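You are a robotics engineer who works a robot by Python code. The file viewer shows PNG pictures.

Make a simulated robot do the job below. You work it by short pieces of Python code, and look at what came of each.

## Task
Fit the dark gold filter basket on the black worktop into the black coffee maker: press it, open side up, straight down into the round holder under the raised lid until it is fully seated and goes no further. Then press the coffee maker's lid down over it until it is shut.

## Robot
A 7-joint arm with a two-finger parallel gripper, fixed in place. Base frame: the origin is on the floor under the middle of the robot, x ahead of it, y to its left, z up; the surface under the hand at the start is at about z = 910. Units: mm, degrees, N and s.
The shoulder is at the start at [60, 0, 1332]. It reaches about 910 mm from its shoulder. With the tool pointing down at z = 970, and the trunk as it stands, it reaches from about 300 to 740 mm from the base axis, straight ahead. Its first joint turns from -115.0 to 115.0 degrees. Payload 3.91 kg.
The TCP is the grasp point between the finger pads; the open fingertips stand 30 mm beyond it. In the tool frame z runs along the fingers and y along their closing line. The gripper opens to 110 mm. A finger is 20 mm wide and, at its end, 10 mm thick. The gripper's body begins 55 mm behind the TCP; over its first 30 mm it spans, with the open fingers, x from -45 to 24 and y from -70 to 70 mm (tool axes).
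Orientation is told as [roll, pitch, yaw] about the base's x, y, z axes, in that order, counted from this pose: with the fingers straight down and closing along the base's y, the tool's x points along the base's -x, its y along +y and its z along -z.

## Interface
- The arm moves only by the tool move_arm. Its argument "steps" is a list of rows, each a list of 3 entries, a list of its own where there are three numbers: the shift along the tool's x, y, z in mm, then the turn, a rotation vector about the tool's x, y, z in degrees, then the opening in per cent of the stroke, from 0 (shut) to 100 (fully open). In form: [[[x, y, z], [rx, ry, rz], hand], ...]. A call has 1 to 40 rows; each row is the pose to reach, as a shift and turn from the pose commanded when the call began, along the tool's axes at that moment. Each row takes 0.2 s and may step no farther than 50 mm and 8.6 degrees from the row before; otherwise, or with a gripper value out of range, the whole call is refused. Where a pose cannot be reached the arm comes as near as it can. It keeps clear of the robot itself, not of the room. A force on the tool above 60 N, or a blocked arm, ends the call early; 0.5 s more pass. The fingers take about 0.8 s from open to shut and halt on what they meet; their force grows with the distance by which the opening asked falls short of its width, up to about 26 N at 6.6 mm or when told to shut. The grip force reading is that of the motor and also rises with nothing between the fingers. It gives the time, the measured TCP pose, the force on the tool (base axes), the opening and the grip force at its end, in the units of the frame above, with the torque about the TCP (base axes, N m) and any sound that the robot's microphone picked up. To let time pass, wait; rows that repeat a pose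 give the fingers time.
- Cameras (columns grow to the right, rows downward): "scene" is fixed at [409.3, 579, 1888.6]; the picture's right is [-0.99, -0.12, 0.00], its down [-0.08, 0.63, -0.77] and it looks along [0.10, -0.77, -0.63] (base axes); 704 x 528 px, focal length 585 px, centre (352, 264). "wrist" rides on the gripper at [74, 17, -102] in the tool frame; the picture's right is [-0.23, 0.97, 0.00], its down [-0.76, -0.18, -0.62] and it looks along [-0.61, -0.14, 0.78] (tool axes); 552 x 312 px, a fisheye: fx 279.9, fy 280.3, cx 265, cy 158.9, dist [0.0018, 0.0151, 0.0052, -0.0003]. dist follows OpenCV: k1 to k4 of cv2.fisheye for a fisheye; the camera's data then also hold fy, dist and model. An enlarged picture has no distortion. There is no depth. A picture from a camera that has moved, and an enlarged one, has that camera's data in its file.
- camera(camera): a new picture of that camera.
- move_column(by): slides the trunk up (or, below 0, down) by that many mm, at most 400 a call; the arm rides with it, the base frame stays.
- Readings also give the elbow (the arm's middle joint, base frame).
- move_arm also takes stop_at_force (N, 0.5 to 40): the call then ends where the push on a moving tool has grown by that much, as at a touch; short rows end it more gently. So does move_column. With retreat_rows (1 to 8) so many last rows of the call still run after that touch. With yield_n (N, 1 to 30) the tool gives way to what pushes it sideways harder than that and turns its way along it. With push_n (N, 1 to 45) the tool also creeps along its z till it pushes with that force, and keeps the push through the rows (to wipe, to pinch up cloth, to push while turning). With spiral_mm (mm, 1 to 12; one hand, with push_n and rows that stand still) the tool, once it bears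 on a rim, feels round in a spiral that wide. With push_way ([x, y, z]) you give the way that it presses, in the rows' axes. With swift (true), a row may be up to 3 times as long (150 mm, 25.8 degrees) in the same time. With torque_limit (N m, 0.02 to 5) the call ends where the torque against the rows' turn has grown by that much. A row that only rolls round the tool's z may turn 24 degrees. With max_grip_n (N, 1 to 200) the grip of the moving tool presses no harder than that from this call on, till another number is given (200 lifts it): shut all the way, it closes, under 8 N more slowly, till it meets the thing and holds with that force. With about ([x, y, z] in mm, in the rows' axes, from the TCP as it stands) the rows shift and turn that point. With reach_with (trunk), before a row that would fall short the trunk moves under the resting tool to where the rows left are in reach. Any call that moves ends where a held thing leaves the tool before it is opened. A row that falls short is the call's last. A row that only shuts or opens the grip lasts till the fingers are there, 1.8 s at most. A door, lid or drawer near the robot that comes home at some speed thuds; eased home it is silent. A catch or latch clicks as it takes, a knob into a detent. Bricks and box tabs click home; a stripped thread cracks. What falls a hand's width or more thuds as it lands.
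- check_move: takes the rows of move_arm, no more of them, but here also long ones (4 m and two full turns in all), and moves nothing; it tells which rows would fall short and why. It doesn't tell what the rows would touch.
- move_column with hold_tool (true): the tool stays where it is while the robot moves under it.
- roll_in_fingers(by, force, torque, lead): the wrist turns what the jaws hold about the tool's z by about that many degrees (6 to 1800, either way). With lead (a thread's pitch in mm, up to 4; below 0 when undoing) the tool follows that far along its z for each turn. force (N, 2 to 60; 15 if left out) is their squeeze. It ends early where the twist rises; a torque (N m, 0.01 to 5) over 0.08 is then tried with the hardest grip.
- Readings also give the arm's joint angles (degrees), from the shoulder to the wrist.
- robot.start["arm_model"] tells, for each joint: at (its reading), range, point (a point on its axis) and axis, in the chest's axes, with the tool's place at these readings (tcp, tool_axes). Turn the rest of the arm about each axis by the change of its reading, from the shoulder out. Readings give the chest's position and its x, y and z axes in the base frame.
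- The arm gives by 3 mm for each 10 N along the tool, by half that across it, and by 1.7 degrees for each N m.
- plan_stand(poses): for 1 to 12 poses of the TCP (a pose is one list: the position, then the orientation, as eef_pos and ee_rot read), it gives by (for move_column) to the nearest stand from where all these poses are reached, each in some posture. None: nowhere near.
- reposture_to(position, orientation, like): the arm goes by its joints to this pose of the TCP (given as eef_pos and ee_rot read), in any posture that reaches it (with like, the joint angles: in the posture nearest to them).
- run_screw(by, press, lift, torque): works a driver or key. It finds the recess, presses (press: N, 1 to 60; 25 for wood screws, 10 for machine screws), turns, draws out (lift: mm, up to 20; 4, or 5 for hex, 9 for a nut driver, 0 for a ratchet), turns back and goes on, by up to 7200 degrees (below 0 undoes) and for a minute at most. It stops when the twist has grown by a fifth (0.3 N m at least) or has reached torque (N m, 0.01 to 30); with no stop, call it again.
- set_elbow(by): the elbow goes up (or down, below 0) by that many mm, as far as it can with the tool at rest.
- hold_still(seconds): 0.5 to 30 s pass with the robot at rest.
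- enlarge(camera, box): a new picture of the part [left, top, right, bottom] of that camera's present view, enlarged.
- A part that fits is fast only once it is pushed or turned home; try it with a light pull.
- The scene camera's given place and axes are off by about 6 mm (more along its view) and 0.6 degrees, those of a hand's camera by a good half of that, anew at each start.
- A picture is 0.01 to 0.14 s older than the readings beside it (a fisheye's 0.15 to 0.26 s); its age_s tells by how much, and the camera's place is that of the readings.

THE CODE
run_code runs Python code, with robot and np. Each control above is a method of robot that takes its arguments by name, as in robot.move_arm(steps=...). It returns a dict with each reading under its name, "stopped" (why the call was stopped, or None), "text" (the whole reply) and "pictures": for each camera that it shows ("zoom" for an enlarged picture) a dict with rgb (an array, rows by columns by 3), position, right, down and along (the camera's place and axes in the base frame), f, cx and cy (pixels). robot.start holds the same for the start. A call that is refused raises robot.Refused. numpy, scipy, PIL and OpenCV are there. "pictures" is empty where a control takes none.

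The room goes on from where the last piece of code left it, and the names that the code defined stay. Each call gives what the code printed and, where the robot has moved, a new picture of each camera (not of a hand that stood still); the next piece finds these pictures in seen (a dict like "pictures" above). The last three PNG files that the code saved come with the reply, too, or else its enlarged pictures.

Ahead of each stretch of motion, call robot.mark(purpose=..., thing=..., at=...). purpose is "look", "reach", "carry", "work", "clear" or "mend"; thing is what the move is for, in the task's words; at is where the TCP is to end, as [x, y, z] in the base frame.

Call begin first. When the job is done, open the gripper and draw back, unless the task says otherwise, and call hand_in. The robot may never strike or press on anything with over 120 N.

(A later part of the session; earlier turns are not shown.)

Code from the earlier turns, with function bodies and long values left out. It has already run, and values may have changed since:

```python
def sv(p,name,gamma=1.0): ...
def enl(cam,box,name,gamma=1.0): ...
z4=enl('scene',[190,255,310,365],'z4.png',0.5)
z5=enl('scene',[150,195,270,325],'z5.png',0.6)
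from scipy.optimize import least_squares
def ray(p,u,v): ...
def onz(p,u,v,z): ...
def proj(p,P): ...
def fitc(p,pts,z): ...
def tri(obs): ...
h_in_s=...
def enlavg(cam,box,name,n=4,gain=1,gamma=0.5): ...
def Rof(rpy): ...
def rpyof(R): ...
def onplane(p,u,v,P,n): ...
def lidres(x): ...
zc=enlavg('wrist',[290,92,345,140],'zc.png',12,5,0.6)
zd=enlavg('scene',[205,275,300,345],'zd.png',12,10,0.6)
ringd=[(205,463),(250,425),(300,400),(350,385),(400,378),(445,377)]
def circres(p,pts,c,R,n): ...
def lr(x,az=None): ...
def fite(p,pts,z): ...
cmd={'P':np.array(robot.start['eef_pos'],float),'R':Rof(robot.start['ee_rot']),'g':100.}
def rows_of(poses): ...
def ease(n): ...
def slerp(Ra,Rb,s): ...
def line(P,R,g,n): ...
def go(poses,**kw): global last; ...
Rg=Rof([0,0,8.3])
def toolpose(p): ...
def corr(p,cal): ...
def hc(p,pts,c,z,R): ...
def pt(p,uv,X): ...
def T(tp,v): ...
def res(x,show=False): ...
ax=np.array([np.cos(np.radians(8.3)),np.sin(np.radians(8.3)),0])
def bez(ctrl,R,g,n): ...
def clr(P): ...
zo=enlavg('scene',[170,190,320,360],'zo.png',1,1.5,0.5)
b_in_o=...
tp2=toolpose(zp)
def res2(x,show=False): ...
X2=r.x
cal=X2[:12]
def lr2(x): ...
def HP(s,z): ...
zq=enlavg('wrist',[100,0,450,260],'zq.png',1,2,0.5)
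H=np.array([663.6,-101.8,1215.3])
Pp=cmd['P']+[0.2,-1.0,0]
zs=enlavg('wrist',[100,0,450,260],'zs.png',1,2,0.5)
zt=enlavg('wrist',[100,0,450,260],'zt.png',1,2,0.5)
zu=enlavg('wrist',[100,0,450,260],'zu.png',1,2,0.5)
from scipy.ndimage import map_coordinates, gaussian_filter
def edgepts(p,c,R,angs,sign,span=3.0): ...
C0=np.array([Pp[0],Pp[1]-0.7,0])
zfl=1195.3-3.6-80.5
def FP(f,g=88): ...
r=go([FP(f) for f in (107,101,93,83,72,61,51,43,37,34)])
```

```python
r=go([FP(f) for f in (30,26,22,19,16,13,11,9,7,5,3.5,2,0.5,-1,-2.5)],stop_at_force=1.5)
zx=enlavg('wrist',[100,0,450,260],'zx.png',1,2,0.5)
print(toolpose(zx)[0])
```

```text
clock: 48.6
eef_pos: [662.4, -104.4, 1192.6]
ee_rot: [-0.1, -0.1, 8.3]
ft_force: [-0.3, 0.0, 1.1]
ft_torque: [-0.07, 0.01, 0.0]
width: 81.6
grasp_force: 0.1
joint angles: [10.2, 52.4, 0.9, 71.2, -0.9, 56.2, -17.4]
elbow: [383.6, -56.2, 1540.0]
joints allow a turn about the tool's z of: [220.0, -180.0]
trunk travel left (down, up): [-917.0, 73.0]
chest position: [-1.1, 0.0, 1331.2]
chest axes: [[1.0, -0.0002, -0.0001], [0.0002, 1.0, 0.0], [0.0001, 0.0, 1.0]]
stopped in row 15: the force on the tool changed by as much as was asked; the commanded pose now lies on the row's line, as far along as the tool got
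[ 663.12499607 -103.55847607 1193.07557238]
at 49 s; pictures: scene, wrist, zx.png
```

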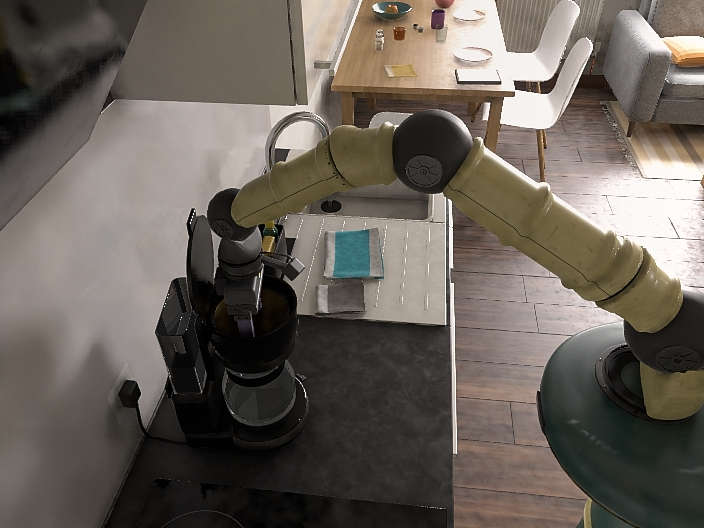

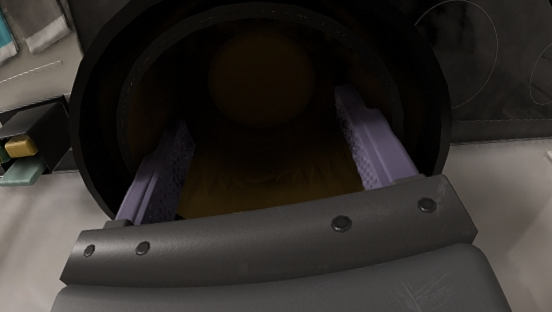

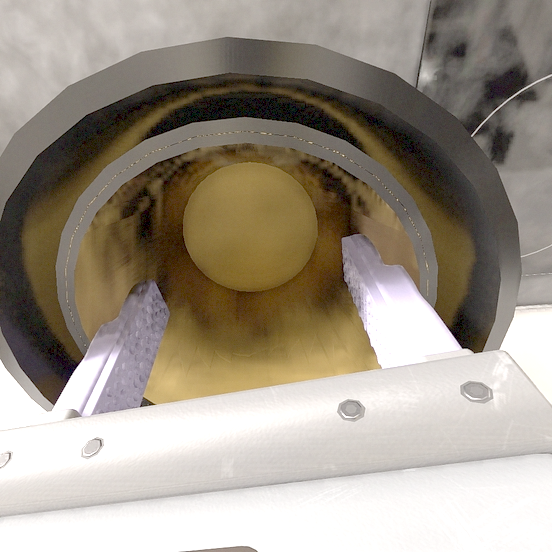

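```python
foot_o=[(210+u/4-0.5,90+v/4-0.5) for u,v in [(440,1048),(500,1083),(570,1103),(650,1110),(740,1103),(830,1078),(910,1035),(975,972)]]
foot_m=[(262,392),(285,417),(315,429),(345,432),(380,427),(408,411),(425,393)]
n=np.array([X2[27]/57.3,X2[28]/57.3,1]);n/=np.linalg.norm(n)
def fr(x):
    o=X2[24:27]+[x[2],x[3],0]
    return np.array(circres(corr(zo,cal),foot_o,T(tp2,o+n*x[0]),x[1],tp2[1]@n)+circres(corr(zo,cal),b_in_o,T(tp2,o),59.9,tp2[1]@n))
r=least_squares(fr,[85,39,0,0]);print('height,foot R',np.round(r.x,2),np.round(r.fun,1))
ringc=[(215,371),(250,371),(285,365),(320,355),(350,340),(390,315),(420,280)]
holec_top=[(213,216),(299,208),(262,173),(250,250),(226,186),(285,237),(290,185),(221,240)]
Hx=X2[18:21]
def fl(x):
    return np.array(hc(corr(zc,cal),ringc[:5],Hx[:2],x[0],x[1])+hc(corr(zd,cal),ringd[:5],Hx[:2],x[0],x[1])+hc(corr(zc,cal),holec_top,Hx[:2],x[2],x[3]))
r=least_squares(fl,[1112,53,1112,12]);print('ring depth,R; hole depth,R',Hx[2]-r.x[0],r.x[1],Hx[2]-r.x[2],r.x[3],np.round(r.fun,1))
for nm,p in (('s',zs),('t',zt),('u',zu),('x',zx)):
    e=edgepts(p,H+[0,-1,0],79.2,np.arange(85,305,3),1,2.5);tp=toolpose(p);q=corr(p,cal)
    r=least_squares(lambda x:hc(q,e,x[:2],x[2],78.9),H,loss='cauchy',f_scale=0.3)
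    print(nm,len(e),np.round(r.x,1),round(np.median(abs(r.fun)),2),'holder - foot',np.round(r.x-T(tp,X2[24:27]+[0,0.74,85.8]),1))
```

```text
height,foot R [85.52 40.93  0.2  -0.09] [ 0.2  0.2  0.2  0.2 -0.  -0.3 -0.3 -0.3 -0.5 -0.4 -0.2 -0.2  0.3 -0.9
 -0.4 -0.   0.6  0.1 -0.6 -0.3 -0.3 -0.3 -0.2  0.   0.1]
ring depth,R; hole depth,R 107.55148337240189 56.66632812632827 102.05413415789212 12.206052497732115 [-0.2 -0.  -0.   0.5  0.5 -0.9 -0.2 -0.   0.1  0.2 -0.6  0.3  0.1 -0.2
  0.   0.2  0.2 -0. ]
s 56 [ 662.8 -104.1 1216.4] 0.12 holder - foot [ -0.2  -1.1 104.1]
t 56 [ 662.9 -104.2 1216.3] 0.13 holder - foot [ -0.2  -1.1 104. ]
u 57 [ 663.5 -103.5 1217.1] 0.12 holder - foot [ -0.7  -1.  100.9]
x 56 [ 662.1 -103.6 1216.1] 0.12 holder - foot [ -1.2  -0.2 103.5]
at 49 s; pictures: none, as the robot has not moved
```

```python
robot.mark(purpose='work',thing='dark gold filter basket',at=[662.5,-103.6,1192])
r=robot.move_arm(steps=[[[0.6,0,0],[0,0,0],88]]*7,push_n=38);print(r['text'])
zy=enlavg('wrist',[100,0,450,260],'zy.png',1,2,0.5)
r=robot.move_arm(steps=[[[0,0,0],[0,0,0],88]]*8,push_n=1.5);print(r['text'])
zz=enlavg('wrist',[100,0,450,260],'zz.png',1,2,0.5)
def rel(p):
    e=edgepts(p,H+[0,-1,0],79.2,np.arange(85,305,3),1,2.5);tp=toolpose(p);q=corr(p,cal)
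    r=least_squares(lambda x:hc(q,e,x[:2],x[2],78.9),H,loss='cauchy',f_scale=0.3)
    print(len(e),np.round(r.x,1),round(np.median(abs(r.fun)),2),'holder - foot',np.round(r.x-T(tp,X2[24:27]+[0,0.74,85.8]),1))
rel(zy);rel(zz)
```

```text
clock: 50.4
eef_pos: [662.6, -104.1, 1193.0]
ee_rot: [-0.3, -0.9, 8.4]
ft_force: [1.1, -0.1, 37.3]
mean force: [1.77, 0.48, 30.82]
ft_torque: [0.0, 0.34, -0.03]
width: 82.5
grasp_force: 0.0
joint angles: [10.1, 52.7, 0.9, 71.1, -1.0, 55.6, -17.4]
elbow: [388.0, -60.4, 1538.6]
joints allow a turn about the tool's z of: [220.0, -180.0]
trunk travel left (down, up): [-917.0, 73.0]
chest position: [-3.5, 0.5, 1331.4]
chest axes: [[1.0, -0.0002, 0.0027], [0.0002, 1.0, -0.0005], [-0.0027, 0.0005, 1.0]]
clock: 52.4
eef_pos: [661.9, -103.7, 1193.3]
ee_rot: [-0.2, -0.2, 8.3]
ft_force: [0.6, 0.6, 2.8]
mean force: [0.81, 0.12, 7.51]
ft_torque: [-0.02, -0.13, -0.02]
width: 81.9
grasp_force: 0.1
joint angles: [10.2, 52.2, 0.9, 71.5, -1.0, 56.1, -17.4]
elbow: [383.7, -57.6, 1541.1]
joints allow a turn about the tool's z of: [220.0, -180.0]
trunk travel left (down, up): [-917.0, 73.0]
chest position: [0.4, -0.4, 1331.5]
chest axes: [[1.0, -0.0002, 0.0001], [0.0002, 1.0, 0.0], [-0.0001, 0.0, 1.0]]
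58 [ 661.5 -103.6 1216.8] 0.12 holder - foot [ -1.1  -0.3 104. ]
58 [ 662.5 -103.8 1216.7] 0.14 holder - foot [  0.2   0.1 103.3]
at 53 s; pictures: scene, wrist, zy.png, zz.png
```

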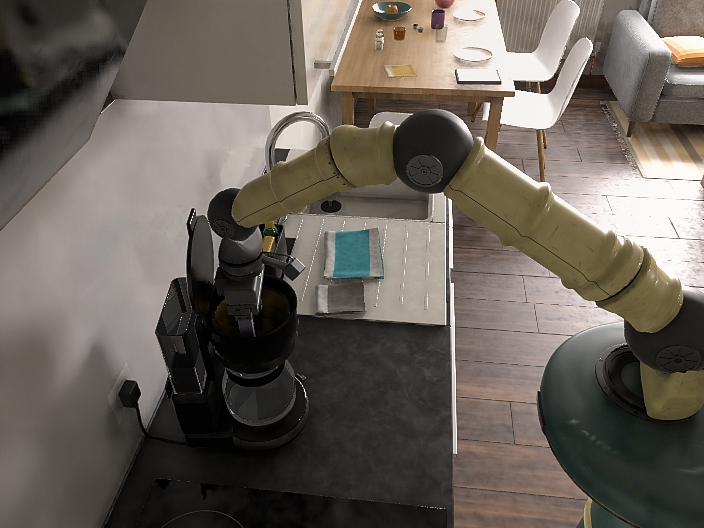

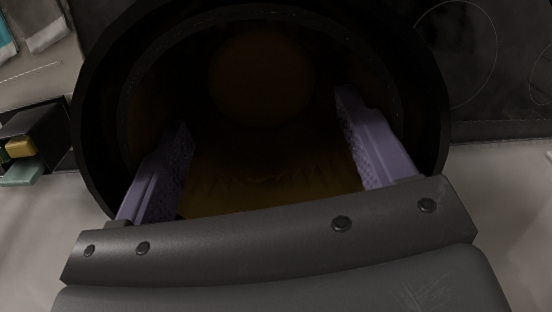

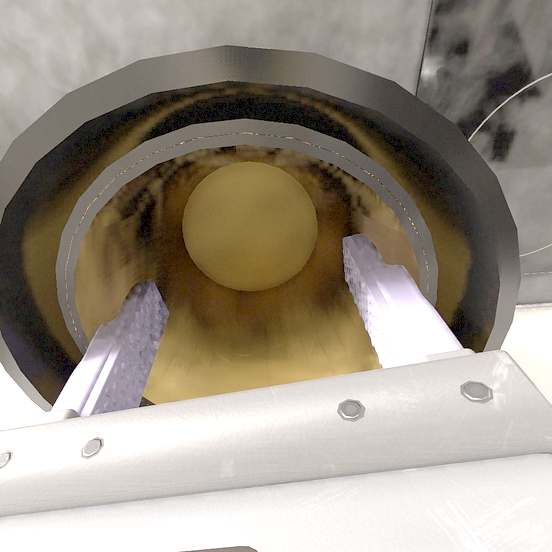

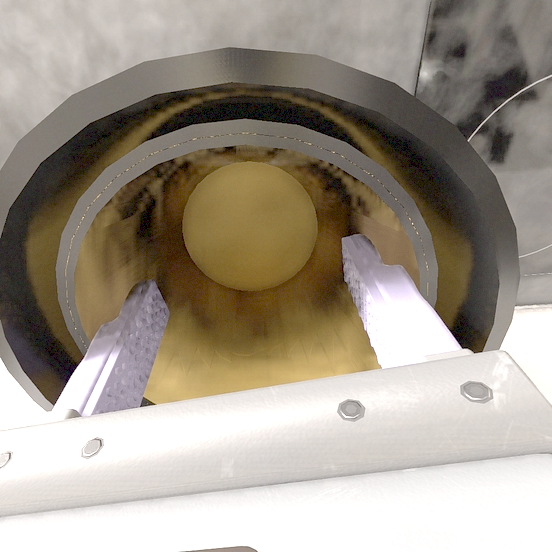

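```python
r=robot.move_arm(steps=[[[0,0,-d],[0,0,0],88] for d in (1,1.8,2.3,2.3,2.3,2.3)]);print(r['text'])
y1=enlavg('wrist',[100,0,450,260],'y1.png',1,2,0.5);rel(y1)
```

```text
clock: 55.8
eef_pos: [661.3, -102.9, 1194.8]
ee_rot: [-0.2, 0.0, 8.3]
ft_force: [0.3, 0.0, -0.5]
mean force: [0.15, -0.12, -0.35]
ft_torque: [0.01, -0.03, 0.0]
width: 81.9
grasp_force: 0.1
joint angles: [10.2, 52.0, 0.9, 71.5, -1.0, 56.5, -17.4]
elbow: [385.4, -56.3, 1537.0]
joints allow a turn about the tool's z of: [220.0, -180.0]
trunk travel left (down, up): [-917.0, 73.0]
chest position: [0.9, -0.4, 1331.5]
chest axes: [[1.0, -0.0002, -0.0003], [0.0002, 1.0, 0.0], [0.0003, 0.0, 1.0]]
58 [ 662.6 -102.6 1216. ] 0.1 holder - foot [  0.9   0.1 101.3]
at 56 s; pictures: scene, wrist, y1.png
```

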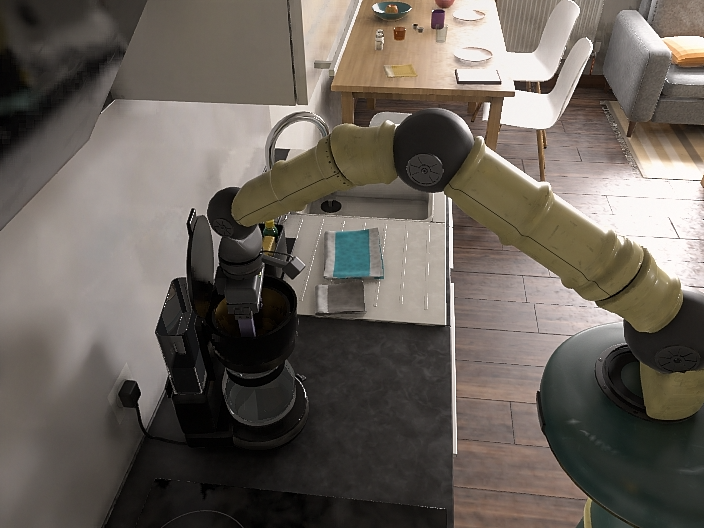

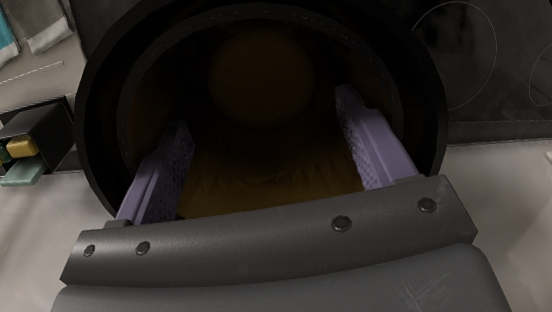

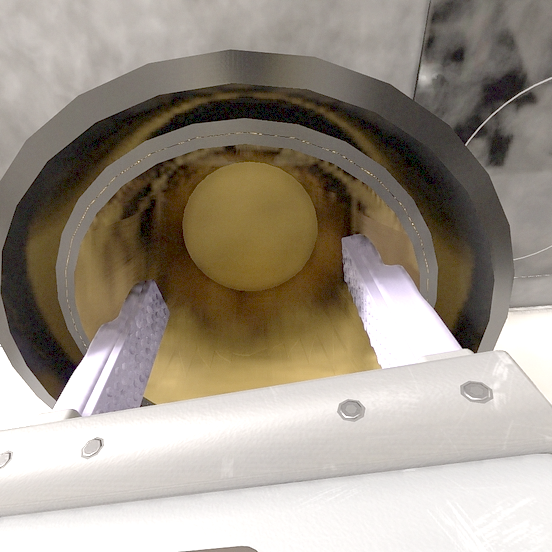

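```python
cmd['P']=np.array([C0[0]-1.2,C0[1],1194.3]);cmd['R']=Rg
robot.mark(purpose='mend',thing='dark gold filter basket',at=[662.5,-103.6,1192])
C0=C0+[-0.4,0,0]
r=go([FP(f) for f in (7,13,20,28,46,70,94,107,109,103,90,72,54,40,30,23,17,12,8,5,3,2)])
assert not r['stopped'] and r['width']<84
robot.mark(purpose='work',thing='dark gold filter basket',at=[662.5,-103.6,1192])
r=robot.move_arm(steps=[[[0,0,0],[0,0,0],88]]*7,push_n=30);print(r['text'])
r=robot.move_arm(steps=[[[0,0,0],[0,0,0],88]]*8,push_n=1.5);print(r['text'])
y2=enlavg('wrist',[100,0,450,260],'y2.png',1,2,0.5);rel(y2)
```

```text
clock: 60.7
eef_pos: [663.1, -102.2, 1193.8]
ee_rot: [0.1, -0.1, 8.2]
ft_force: [-0.3, -1.1, -0.5]
ft_torque: [-0.01, -0.06, 0.02]
width: 81.9
grasp_force: 0.1
joint angles: [10.3, 52.3, 1.1, 71.1, -0.9, 56.5, -17.4]
elbow: [385.1, -57.6, 1540.9]
joints allow a turn about the tool's z of: [220.0, -180.0]
trunk travel left (down, up): [-917.0, 73.0]
chest position: [0.9, -0.5, 1331.5]
chest axes: [[1.0, -0.0002, -0.0003], [0.0002, 1.0, 0.0001], [0.0003, -0.0001, 1.0]]
clock: 62.3
eef_pos: [663.2, -102.6, 1193.2]
ee_rot: [-0.1, -0.6, 8.1]
ft_force: [-2.3, 2.2, 30.0]
mean force: [-1.13, 0.72, 22.06]
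ft_torque: [-0.03, 0.18, 0.0]
width: 82.6
grasp_force: 0.1
joint angles: [10.2, 52.6, 1.0, 71.1, -0.9, 55.8, -17.3]
elbow: [385.2, -56.2, 1538.5]
joints allow a turn about the tool's z of: [220.0, -180.0]
trunk travel left (down, up): [-917.0, 73.0]
chest position: [-2.0, 0.8, 1330.9]
chest axes: [[1.0, -0.0002, 0.0025], [0.0002, 1.0, -0.0006], [-0.0025, 0.0006, 1.0]]
clock: 64.1
eef_pos: [662.8, -102.6, 1193.3]
ee_rot: [-0.1, -0.3, 8.2]
ft_force: [0.7, -0.3, 2.2]
mean force: [-0.62, 0.37, 6.16]
ft_torque: [-0.09, -0.22, 0.03]
width: 82.0
grasp_force: 0.0
joint angles: [10.3, 52.2, 1.1, 71.4, -0.9, 56.1, -17.4]
elbow: [386.5, -60.4, 1540.0]
joints allow a turn about the tool's z of: [220.0, -180.0]
trunk travel left (down, up): [-917.0, 73.0]
chest position: [-0.2, 0.4, 1330.3]
chest axes: [[1.0, -0.0002, -0.0001], [0.0002, 1.0, 0.0], [0.0001, 0.0, 1.0]]
56 [ 663.1 -103.6 1216.7] 0.11 holder - foot [ -0.9  -0.6 103.2]
at 64 s; pictures: scene, wrist, y2.png
```

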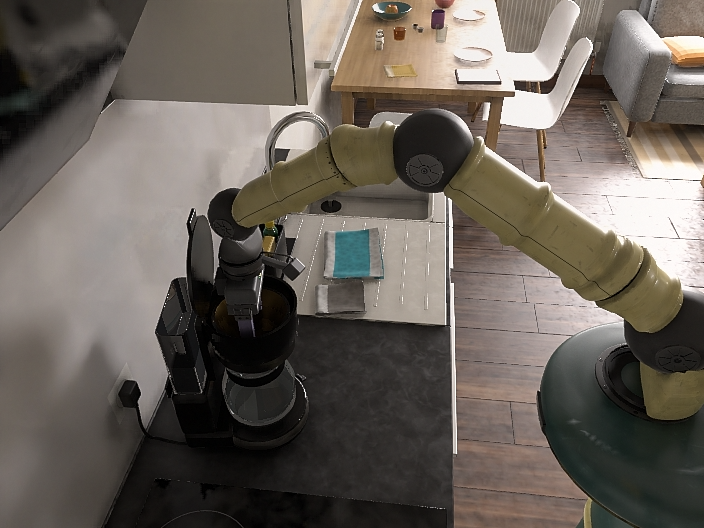

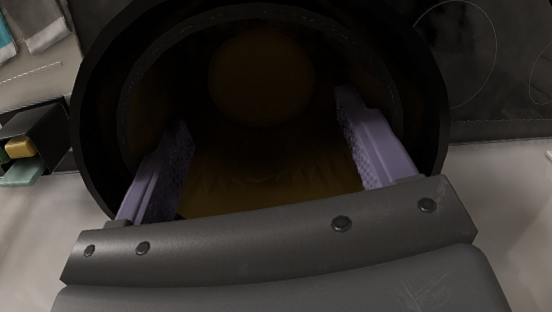

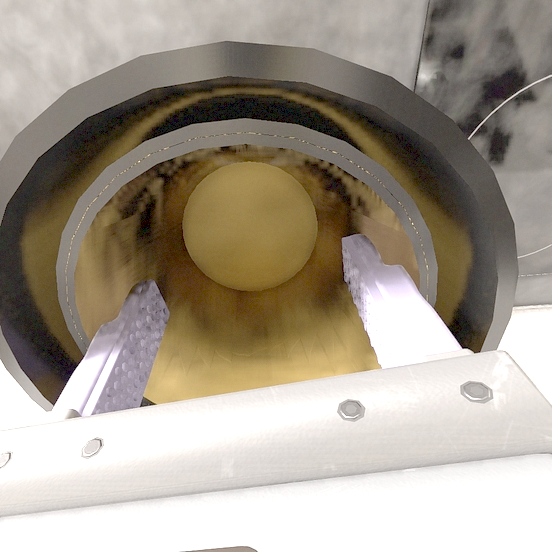

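```python
def rest(n=4,s=0.5):
    rs=[robot.hold_still(seconds=s) for i in range(n)]
    F=np.array([r['mean force'] for r in rs]);M=np.array([r['ft_torque'] for r in rs]);print(F,M)
    Fm=F.mean(0)+[0,0,0.3];Mm=M.mean(0);Mf=Mm-np.cross([0,0,-0.0802],Fm)
    print('F',Fm.round(2),'moment about the foot',Mf.round(3),np.linalg.norm(Mf[:2]).round(3),'most for a loose basket',round(Fm[2]*0.041,3))
rest()
```

```text
[[ 0.52  0.54  2.3 ]
 [ 0.12 -0.13  2.77]
 [ 0.37  0.11  2.88]
 [ 0.39  0.15  2.87]] [[-0.08 -0.1   0.03]
 [-0.09 -0.13 -0.03]
 [-0.09 -0.08  0.02]
 [-0.1  -0.08  0.03]]
F [0.35 0.17 3.  ] moment about the foot [-0.103 -0.069  0.012] 0.125 most for a loose basket 0.123
at 68 s; pictures: scene, wrist
```

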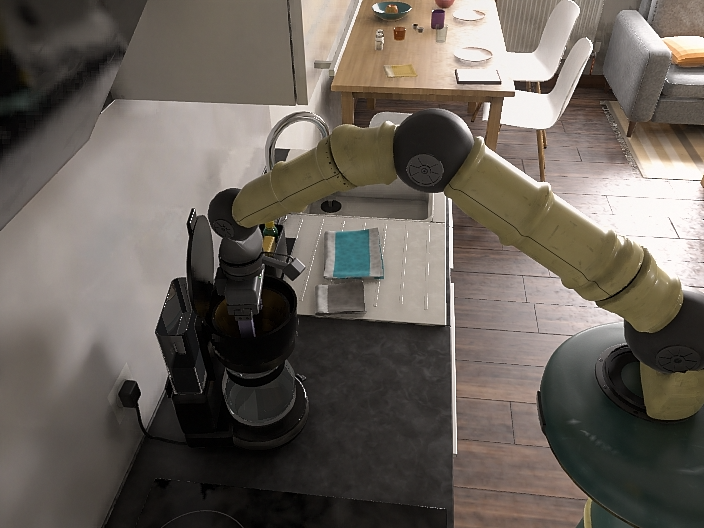

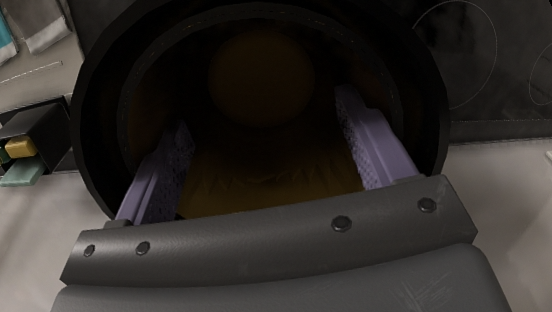

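```python
for d in (0.7,0.5,0.4,0.4):
    r=robot.move_arm(steps=[[[0,0,-d],[0,0,0],88]]*3)
    print(d,r['eef_pos'],r['ft_force'],r['mean force'],r['ft_torque'],r['stopped'],[l for l in r['text'].split('\n') if 'sound' in l or 'hear' in l])
    y3=enlavg('wrist',[100,0,450,260],'y3.png',1,2,0.5);rel(y3)
    if r['mean force'][2]<0.1: break
```

```text
0.7 [662.4, -102.7, 1193.3] [-0.5, 0.1, 3.3] [-0.16, 0.48, 1.29] [-0.08, -0.04, 0.0] None []
56 [ 662.9 -102.9 1216.2] 0.11 holder - foot [  0.1  -0.4 103.1]
0.5 [662.4, -102.7, 1193.3] [-0.7, 0.6, 3.5] [-0.94, 0.27, 3.23] [-0.07, -0.02, 0.0] None []
56 [ 662.9 -102.9 1216.2] 0.09 holder - foot [  0.1  -0.4 103.3]
0.4 [662.5, -102.7, 1193.3] [-1.2, 0.2, 3.0] [-0.34, 0.26, 2.98] [-0.09, -0.03, 0.0] None []
56 [ 663.  -102.9 1216.2] 0.1 holder - foot [  0.1  -0.4 103.2]
0.4 [662.5, -102.7, 1193.3] [0.1, -0.6, 2.8] [-0.34, 0.13, 2.86] [-0.07, -0.03, -0.01] None []
56 [ 662.9 -102.9 1216.2] 0.1 holder - foot [  0.   -0.4 103.2]
at 75 s; pictures: scene, wrist, y3.png
```

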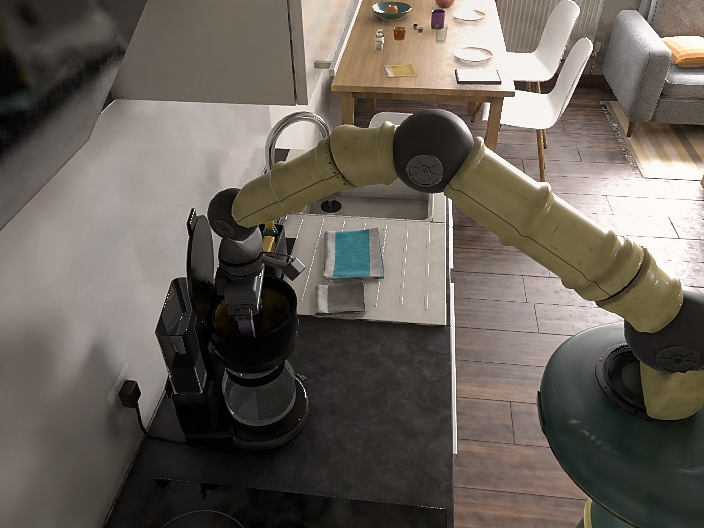

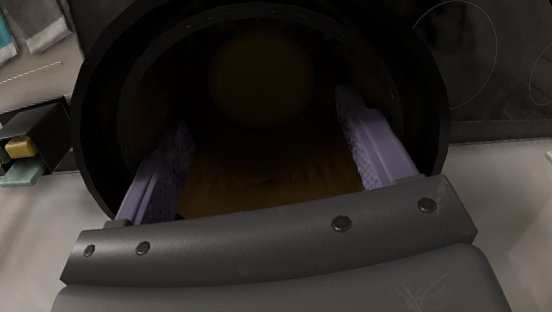

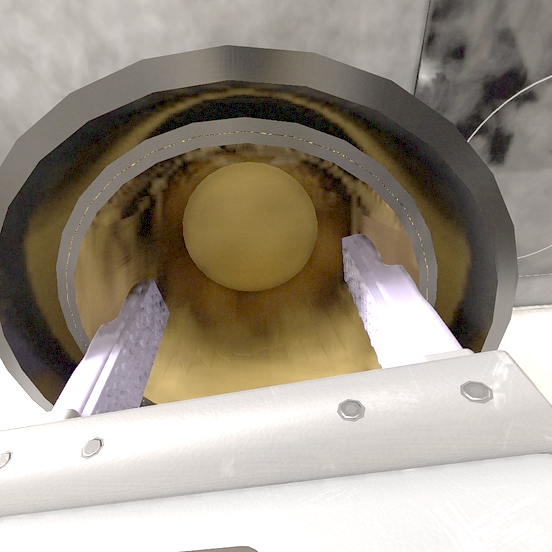

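```python
r=robot.move_arm(steps=[[[0,0,-0.2*i],[0,0,0],88] for i in range(1,13)],stop_at_force=4.2);print(r['text'])
y3=enlavg('wrist',[100,0,450,260],'y3.png',1,2,0.5);rel(y3)
```

```text
clock: 79.3
eef_pos: [662.5, -102.3, 1195.0]
ee_rot: [0.1, -0.2, 8.2]
ft_force: [-0.3, 0.0, -0.1]
ft_torque: [0.0, 0.03, 0.01]
width: 82.1
grasp_force: 0.1
joint angles: [10.3, 52.1, 1.1, 71.2, -0.9, 56.6, -17.3]
elbow: [386.5, -60.4, 1540.0]
joints allow a turn about the tool's z of: [220.0, -180.0]
trunk travel left (down, up): [-917.0, 73.0]
chest position: [0.0, 0.4, 1330.3]
chest axes: [[1.0, -0.0002, -0.0002], [0.0002, 1.0, -0.0001], [0.0002, 0.0001, 1.0]]
58 [ 661.7 -102.5 1216.2] 0.1 holder - foot [ -0.6  -0.6 101.1]
at 79 s; pictures: scene, wrist, y3.png
```

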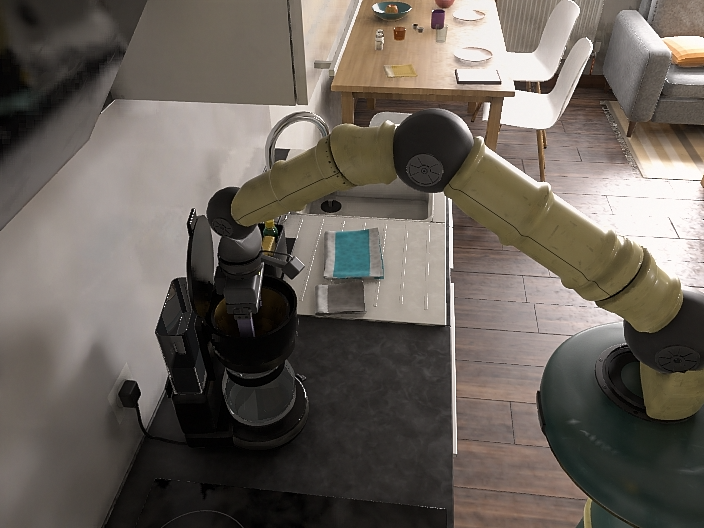

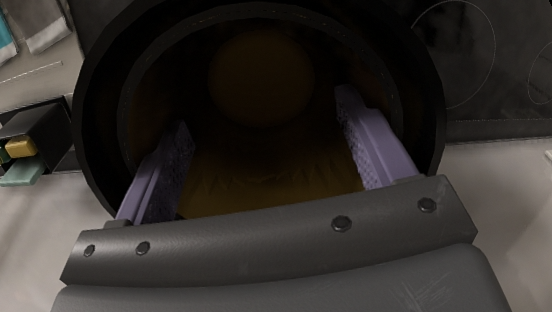

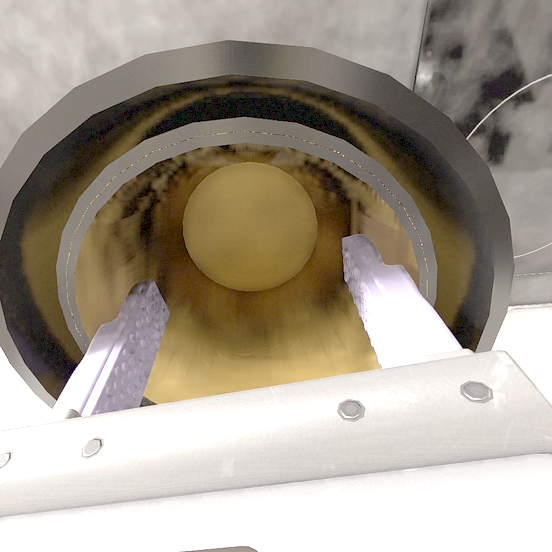

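```python
cmd['P']=np.array([C0[0]+0.2,C0[1]+0.4,1194.5]);cmd['R']=Rg
robot.mark(purpose='mend',thing='dark gold filter basket',at=[662.5,-103.2,1193])
r=go([FP(f) for f in (7,13,20,29,50,78,100,108,100,80,58,40,29,22,16,10,5,2)])
assert not r['stopped'] and r['width']<84
robot.mark(purpose='work',thing='dark gold filter basket',at=[662.5,-103.2,1193])
r=robot.move_arm(steps=[[[0,0,0],[0,0,0],88]]*7,push_n=32);print(r['text'])
y4=enlavg('wrist',[100,0,450,260],'y4.png',1,2,0.5);rel(y4)
H=np.array([662.8,-103.2,1216.2]);ay=np.cross([0,0,1],ax);q5=corr(z5,cal)
def sym(near,far):
    r=least_squares(lambda x:pt(q5,near,H+x[0]*ax+x[2]*ay+[0,0,x[1]])+pt(q5,far,H+x[0]*ax-x[2]*ay+[0,0,x[1]]),[65,175,20]);return np.round(r.x,1),np.round(r.fun,1)
print('tab top inner',sym((272,119),(290,55)),'outer',sym((257,117),(276,55)))
```

```text
clock: 83.6
eef_pos: [662.0, -102.7, 1194.5]
ee_rot: [0.1, -0.3, 8.2]
ft_force: [-0.4, 0.2, -0.3]
ft_torque: [0.02, -0.01, 0.01]
width: 82.0
grasp_force: 0.0
joint angles: [10.4, 52.0, 1.2, 71.5, -0.9, 56.3, -17.4]
elbow: [386.1, -57.1, 1541.4]
joints allow a turn about the tool's z of: [220.0, -180.0]
trunk travel left (down, up): [-917.0, 73.0]
chest position: [0.0, 0.3, 1330.3]
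chest axes: [[1.0, -0.0002, -0.0002], [0.0002, 1.0, 0.0], [0.0002, 0.0, 1.0]]
clock: 85.2
eef_pos: [662.2, -102.5, 1192.1]
ee_rot: [-0.3, -0.4, 8.1]
ft_force: [-2.3, 0.1, 31.9]
mean force: [-0.79, 0.2, 22.33]
ft_torque: [0.0, 0.18, 0.01]
width: 82.8
grasp_force: 0.1
joint angles: [10.1, 52.8, 1.0, 70.6, -1.1, 56.3, -17.2]
elbow: [388.1, -56.4, 1536.0]
joints allow a turn about the tool's z of: [220.0, -180.0]
trunk travel left (down, up): [-917.0, 73.0]
chest position: [-4.0, 0.8, 1330.7]
chest axes: [[1.0, -0.0002, 0.0026], [0.0002, 1.0, -0.0005], [-0.0026, 0.0005, 1.0]]
56 [ 662.7 -102.9 1217.4] 0.12 holder - foot [ -0.6  -0.7 103.4]
tab top inner (array([ 60.2, 179.3,  19.6]), array([-0.4, -0.1,  0.4,  0.1])) outer (array([ 65.2, 179.9,  19.1]), array([-0.2, -0.1,  0.2,  0.1]))
at 85 s; pictures: scene, wrist, y4.png
```

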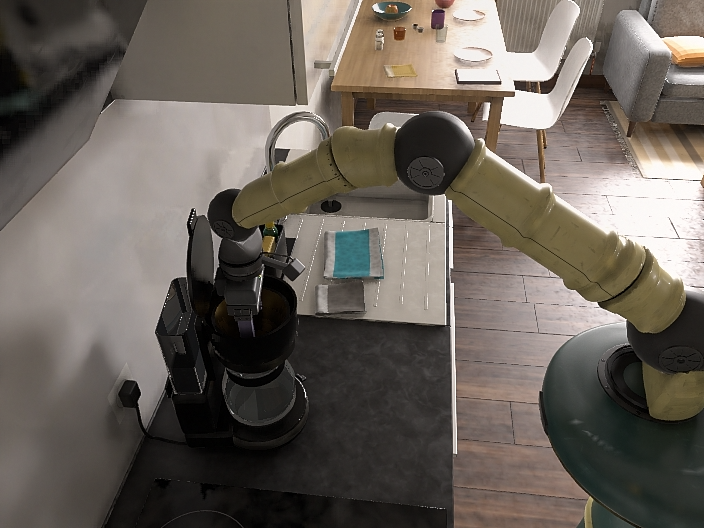

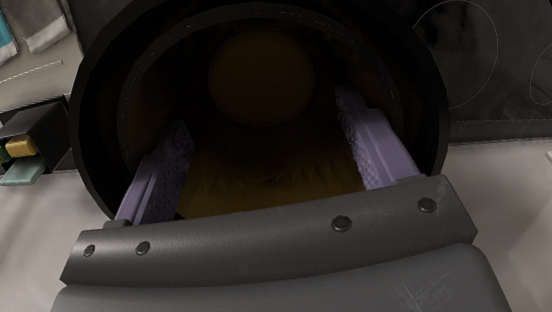

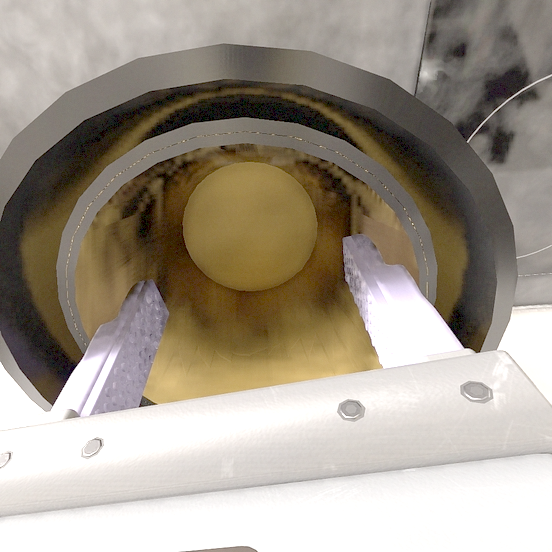

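```python
cmd['P']=np.array([C0[0],C0[1],1174.0]);cmd['R']=Rg
def TP(s,z,th,g=0):
    R=Rof([0,-th,8.3]);tip=np.array([H[0],H[1],z])+s*ax
    return (tip-30*R[:,2],R,g)
hs,hz=73.9,H[2]+11.4
def LP(phi,r=125,extra=0):
    th=np.interp(phi,[12,65,88],[0,22,32]);p=np.radians(phi);t=np.radians(th)
    u=np.array([-np.cos(p),np.sin(p)]);n=np.array([np.sin(p),np.cos(p)])
    m=max(-3.3+(168.5-r)*np.tan(np.radians(max(phi-(90-th),0))),0.5)+extra
    c=np.array([hs,hz])+r*u+m*n+10*np.array([np.cos(t),np.sin(t)])
    return c[0],c[1],th
for ph in (91,88,80,70,60,45,30,15,5,0):print(ph,np.round(LP(ph),1))
p0=cmd['P'].copy()
up=[(p0+[0,0,d],Rg,g) for d,g in ((7,88),(13,88),(15,60))]+[TP(-0.5,1170,0,52),TP(-0.5,1190,0,44),TP(0,1222,1,34),TP(1,1260,6,24),TP(3,1298,12,14),TP(7,1335,18,5),TP(13,1368,24,0),TP(20,1393,29,0),TP(27,1408,32,0)]
over=[TP(36,1415,32),TP(54,1420,32),TP(74,1414,32),TP(88,1398,32),TP(97,1377,32)]
arc=[TP(*LP(ph)) for ph in (90,86,81,75,69,63,57,51,45)]
print(robot.check_move(steps=rows_of(up+over+arc+[TP(*LP(ph)) for ph in (35,25,15,5,0)]))['text'])
robot.mark(purpose='clear',thing='dark gold filter basket',at=up[-1][0].round(1).tolist())
r=go(up)
y5=enlavg('scene',[190,255,310,365],'y5.png',1,1.5,0.5)
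y6=enlavg('scene',[150,130,330,330],'y6.png',1,1.2,0.6)
```

```text
91 [ 109.5 1357.4   32. ]
88 [  99.8 1358.6   32. ]
80 [  72.1 1357.4   28.5]
70 [  40.7 1349.3   24.2]
60 [  21.2 1339.5   19.9]
45 [  -4.4 1318.7   13.7]
30 [ -24.2 1291.8    7.5]
15 [ -36.7 1260.7    1.2]
5 [ -40.6 1239.     0. ]
0 [ -41.1 1228.1    0. ]
every row is in reach
clock: 90.2
eef_pos: [676.8, -100.5, 1435.7]
ee_rot: [0.4, -31.9, 8.0]
ft_force: [0.2, 0.9, 0.3]
ft_torque: [0.0, -0.05, 0.02]
width: 0.0
grasp_force: 18.0
joint angles: [18.3, 27.6, 8.6, 78.5, 9.5, 44.5, -24.9]
elbow: [264.7, -63.0, 1659.0]
joints allow a turn about the tool's z of: [220.0, -190.0]
trunk travel left (down, up): [-917.0, 73.0]
chest position: [0.1, 0.1, 1330.8]
chest axes: [[1.0, -0.0002, -0.0002], [0.0002, 1.0, 0.0], [0.0002, 0.0, 1.0]]
at 90 s; pictures: scene, wrist, y5.png, y6.png
```

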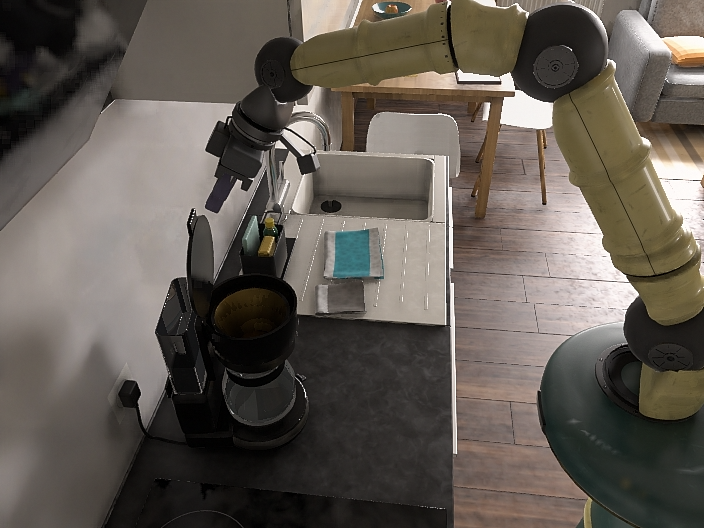

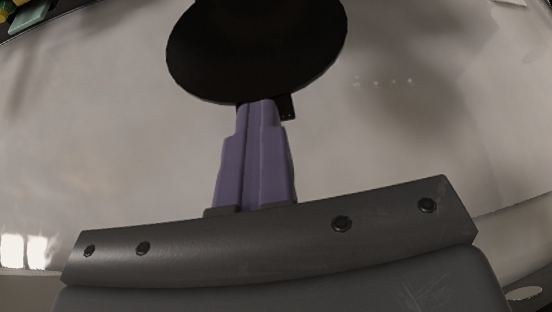

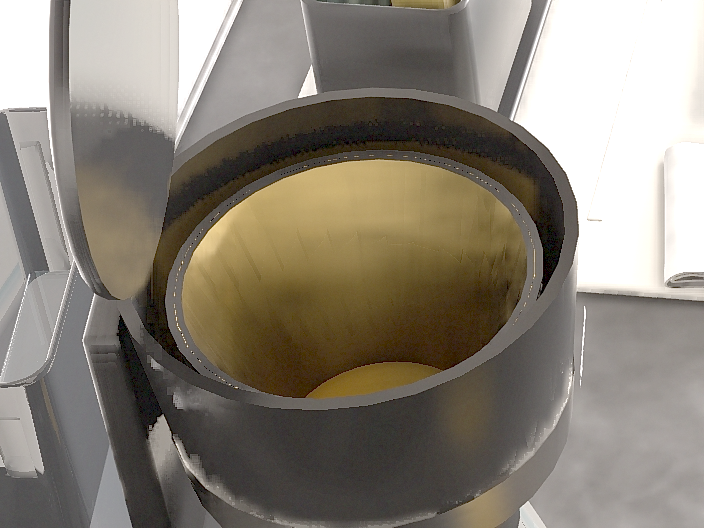

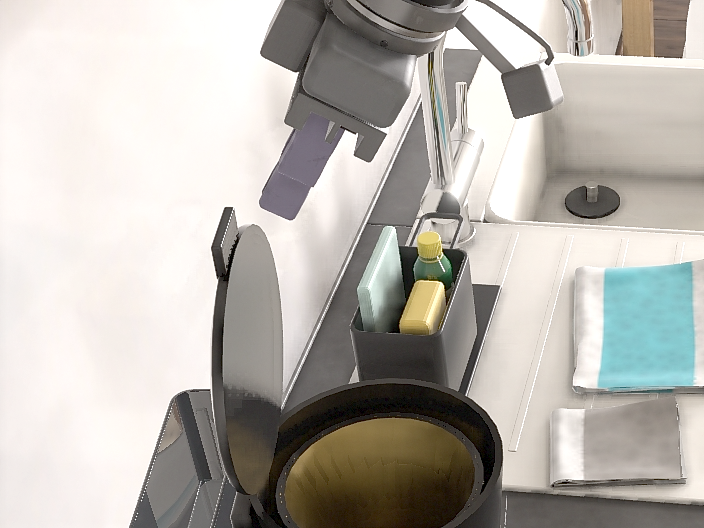

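```python
b5=[(380,159),(300,172),(230,210),(192,255),(183,300),(200,350),(235,380),(450,171),(505,210),(527,260),(515,310)]
print('basket',fitc(corr(y5,cal),b5,1215.7-17.7),'holder',fitc(corr(z4,cal),h_in_s,1215.7))
bc=fitc(corr(y5,cal),b5,1215.7-17.7)[0];assert np.linalg.norm(bc[:2]-[663.5,-102.6])<2.5
print(cmd['P'],toolpose(seen['wrist'])[0])
cmd['P']=(np.array(last['eef_pos'])+toolpose(seen['wrist'])[0])/2
robot.mark(purpose='reach',thing="coffee maker's lid",at=arc[0][0].round(1).tolist())
r=go(over+arc[:1])
assert not r['stopped'] and np.linalg.norm(r['ft_force'])<3
robot.mark(purpose='work',thing="coffee maker's lid",at=TP(*LP(0))[0].round(1).tolist())
r=go([TP(*LP(ph)) for ph in (88,86,84,81,78,74,70)],stop_at_force=10)
y6=enlavg('scene',[150,150,330,350],'y6.png',1,1.2,0.6)
```

```text
basket (array([ 663.3, -102.8,   59.7]), np.float64(0.35)) holder (array([ 663.6, -102.6,   74.3]), np.float64(0.43))
[ 673.78613296 -101.59729653 1433.44144288] [ 676.82557746  -99.71737759 1437.25117316]
clock: 91.9
eef_pos: [751.4, -92.4, 1381.9]
ee_rot: [0.3, -31.8, 8.1]
ft_force: [-0.1, -0.5, -0.6]
ft_torque: [0.04, 0.0, 0.02]
width: 0.0
grasp_force: 18.0
joint angles: [14.0, 41.2, 7.1, 63.8, 7.0, 45.0, -21.7]
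elbow: [337.4, -61.5, 1598.6]
joints allow a turn about the tool's z of: [220.0, -180.0]
trunk travel left (down, up): [-917.0, 73.0]
chest position: [-0.2, 0.2, 1330.8]
chest axes: [[1.0, -0.0002, 0.0001], [0.0002, 1.0, -0.0001], [-0.0001, 0.0001, 1.0]]
clock: 94.9
eef_pos: [688.1, -101.1, 1375.8]
ee_rot: [0.0, -24.3, 8.1]
ft_force: [0.2, -0.2, 0.5]
ft_torque: [0.0, -0.03, 0.01]
width: 0.0
grasp_force: 18.3
joint angles: [15.3, 34.4, 6.1, 75.3, 5.8, 47.5, -22.1]
elbow: [303.6, -60.8, 1629.1]
joints allow a turn about the tool's z of: [220.0, -190.0]
trunk travel left (down, up): [-917.0, 73.0]
chest position: [0.1, 0.1, 1330.8]
chest axes: [[1.0, -0.0002, -0.0001], [0.0002, 1.0, 0.0], [0.0001, 0.0, 1.0]]
at 95 s; pictures: scene, wrist, y6.png
```

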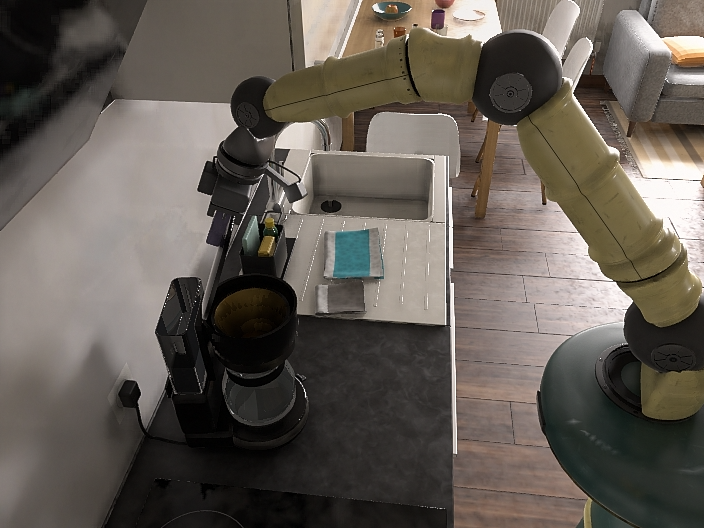

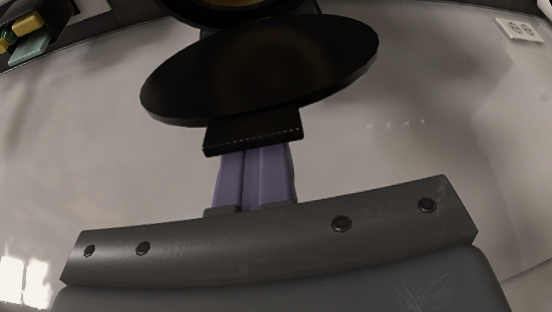

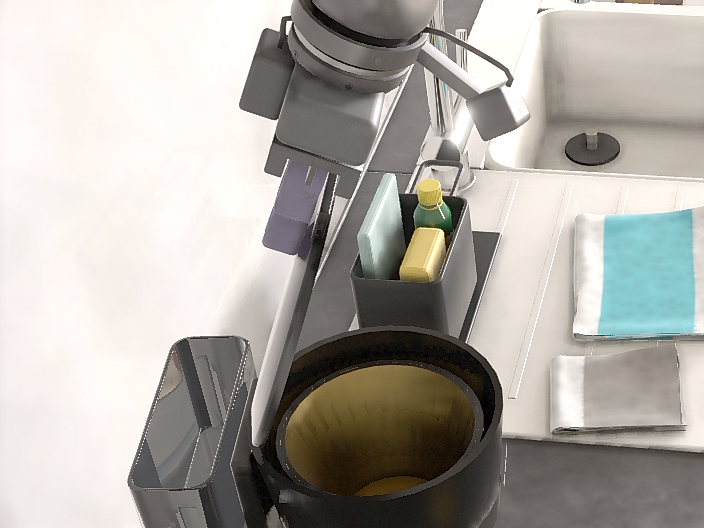

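```python
robot.mark(purpose='work',thing="coffee maker's lid",at=TP(*LP(0))[0].round(1).tolist())
r=go([TP(*LP(ph)) for ph in (67,62,56,49,42,35,28,22,16,11,7.5,5,3.5)])
assert not r['stopped']
r=robot.move_arm(steps=[[[0,0,0],[0,0,0],0]]*8,push_n=15);print(r['text'])
y6=enlavg('scene',[170,230,330,380],'y6.png',1,1.5,0.5)
y7=enlavg('wrist',[100,0,450,260],'y7.png',1,2,0.5)
```

```text
clock: 97.9
eef_pos: [620.5, -111.8, 1265.3]
ee_rot: [-0.1, 0.1, 8.2]
ft_force: [-0.3, 0.2, 0.2]
ft_torque: [-0.02, -0.01, 0.01]
width: 0.0
grasp_force: 18.0
joint angles: [12.0, 41.4, 1.4, 79.5, -1.1, 59.1, -18.7]
elbow: [341.3, -59.0, 1599.8]
joints allow a turn about the tool's z of: [230.0, -190.0]
trunk travel left (down, up): [-917.0, 73.0]
chest position: [0.2, 0.2, 1330.8]
chest axes: [[1.0, -0.0002, -0.0002], [0.0002, 1.0, 0.0], [0.0002, 0.0, 1.0]]
clock: 99.6
eef_pos: [621.3, -111.4, 1260.2]
ee_rot: [-0.1, -0.2, 8.3]
ft_force: [0.7, 0.1, 14.0]
mean force: [0.04, -0.04, 11.68]
ft_torque: [-0.06, 0.08, 0.01]
width: 0.0
grasp_force: 18.1
joint angles: [11.9, 41.9, 1.4, 79.9, -1.1, 58.0, -18.6]
elbow: [344.8, -57.7, 1594.1]
joints allow a turn about the tool's z of: [230.0, -190.0]
trunk travel left (down, up): [-917.0, 73.0]
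chest position: [-1.2, -0.5, 1331.5]
chest axes: [[1.0, -0.0002, 0.0009], [0.0002, 1.0, -0.0002], [-0.0009, 0.0002, 1.0]]
heard: thud
at 100 s; pictures: scene, wrist, y6.png, y7.png
```

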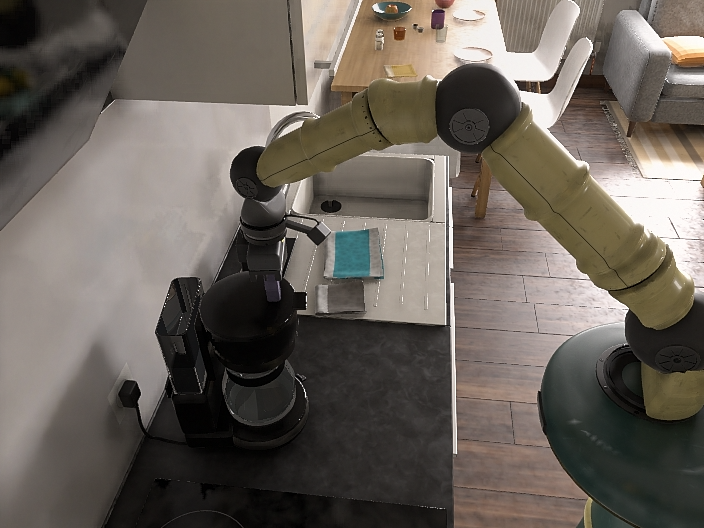

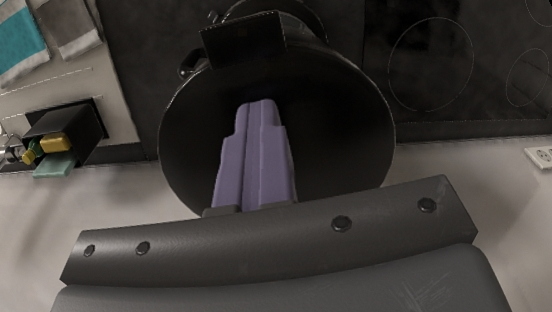

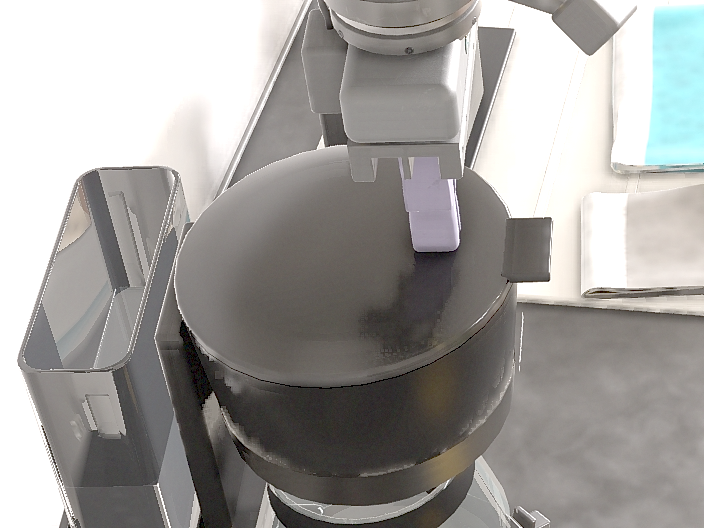

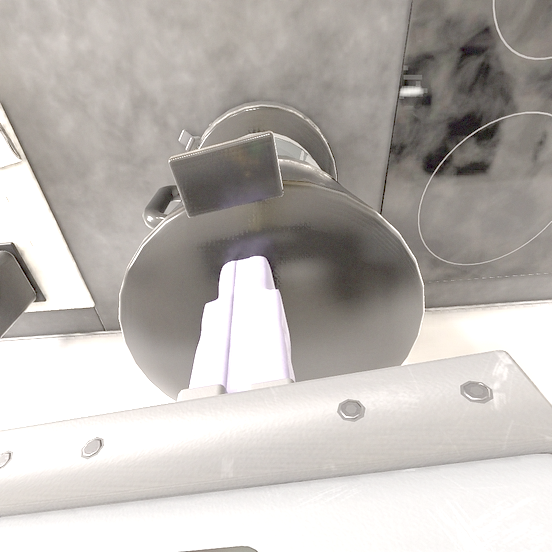

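```python
y8=enlavg('scene',[190,255,310,365],'y8.png',1,1.5,0.5)
q5=corr(y6,cal);print('tab top front',sym((551,278),(551,217)))
```

```text
tab top front (array([-94.4,   5.4,  20.7]), array([-0.7, -0. ,  0.7,  0. ]))
at 100 s; pictures: y8.png
```

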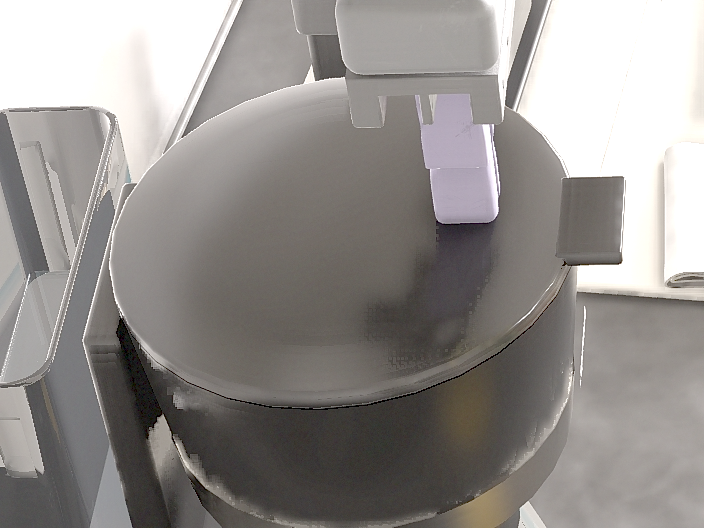

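```python
cmd['P']=np.array([621,-111.5,1252.5]);cmd['R']=Rg;cmd['g']=0
Pe=np.array([530,-120,1400.])
robot.mark(purpose='clear',thing="coffee maker's lid",at=Pe.tolist())
path=bez([[621,-111.5,1330],[600,-114,1370],Pe],Rg,100,8)
path=[(P,R,g) for (P,R,_),g in zip(path,(0,0,0,30,60,90,100,100))]
r=go(path)
y8=enlavg('scene',[190,255,310,365],'y8.png',1,1.5,0.5)
y9=enlavg('scene',[150,270,320,460],'y9.png',1,1.5,0.5)
```

```text
clock: 101.7
eef_pos: [530.4, -118.1, 1397.4]
ee_rot: [-0.1, 0.2, 8.2]
ft_force: [-0.1, 0.5, -0.9]
ft_torque: [0.01, -0.02, 0.02]
width: 109.5
grasp_force: 0.1
joint angles: [14.9, 22.0, 1.2, 88.5, -0.6, 69.6, -21.9]
elbow: [232.3, -45.7, 1678.7]
joints allow a turn about the tool's z of: [250.0, -200.0]
trunk travel left (down, up): [-917.0, 73.0]
chest position: [0.7, 0.4, 1332.5]
chest axes: [[1.0, -0.0002, -0.0004], [0.0002, 1.0, 0.0], [0.0004, 0.0, 1.0]]
at 102 s; pictures: scene, wrist, y8.png, y9.png
```

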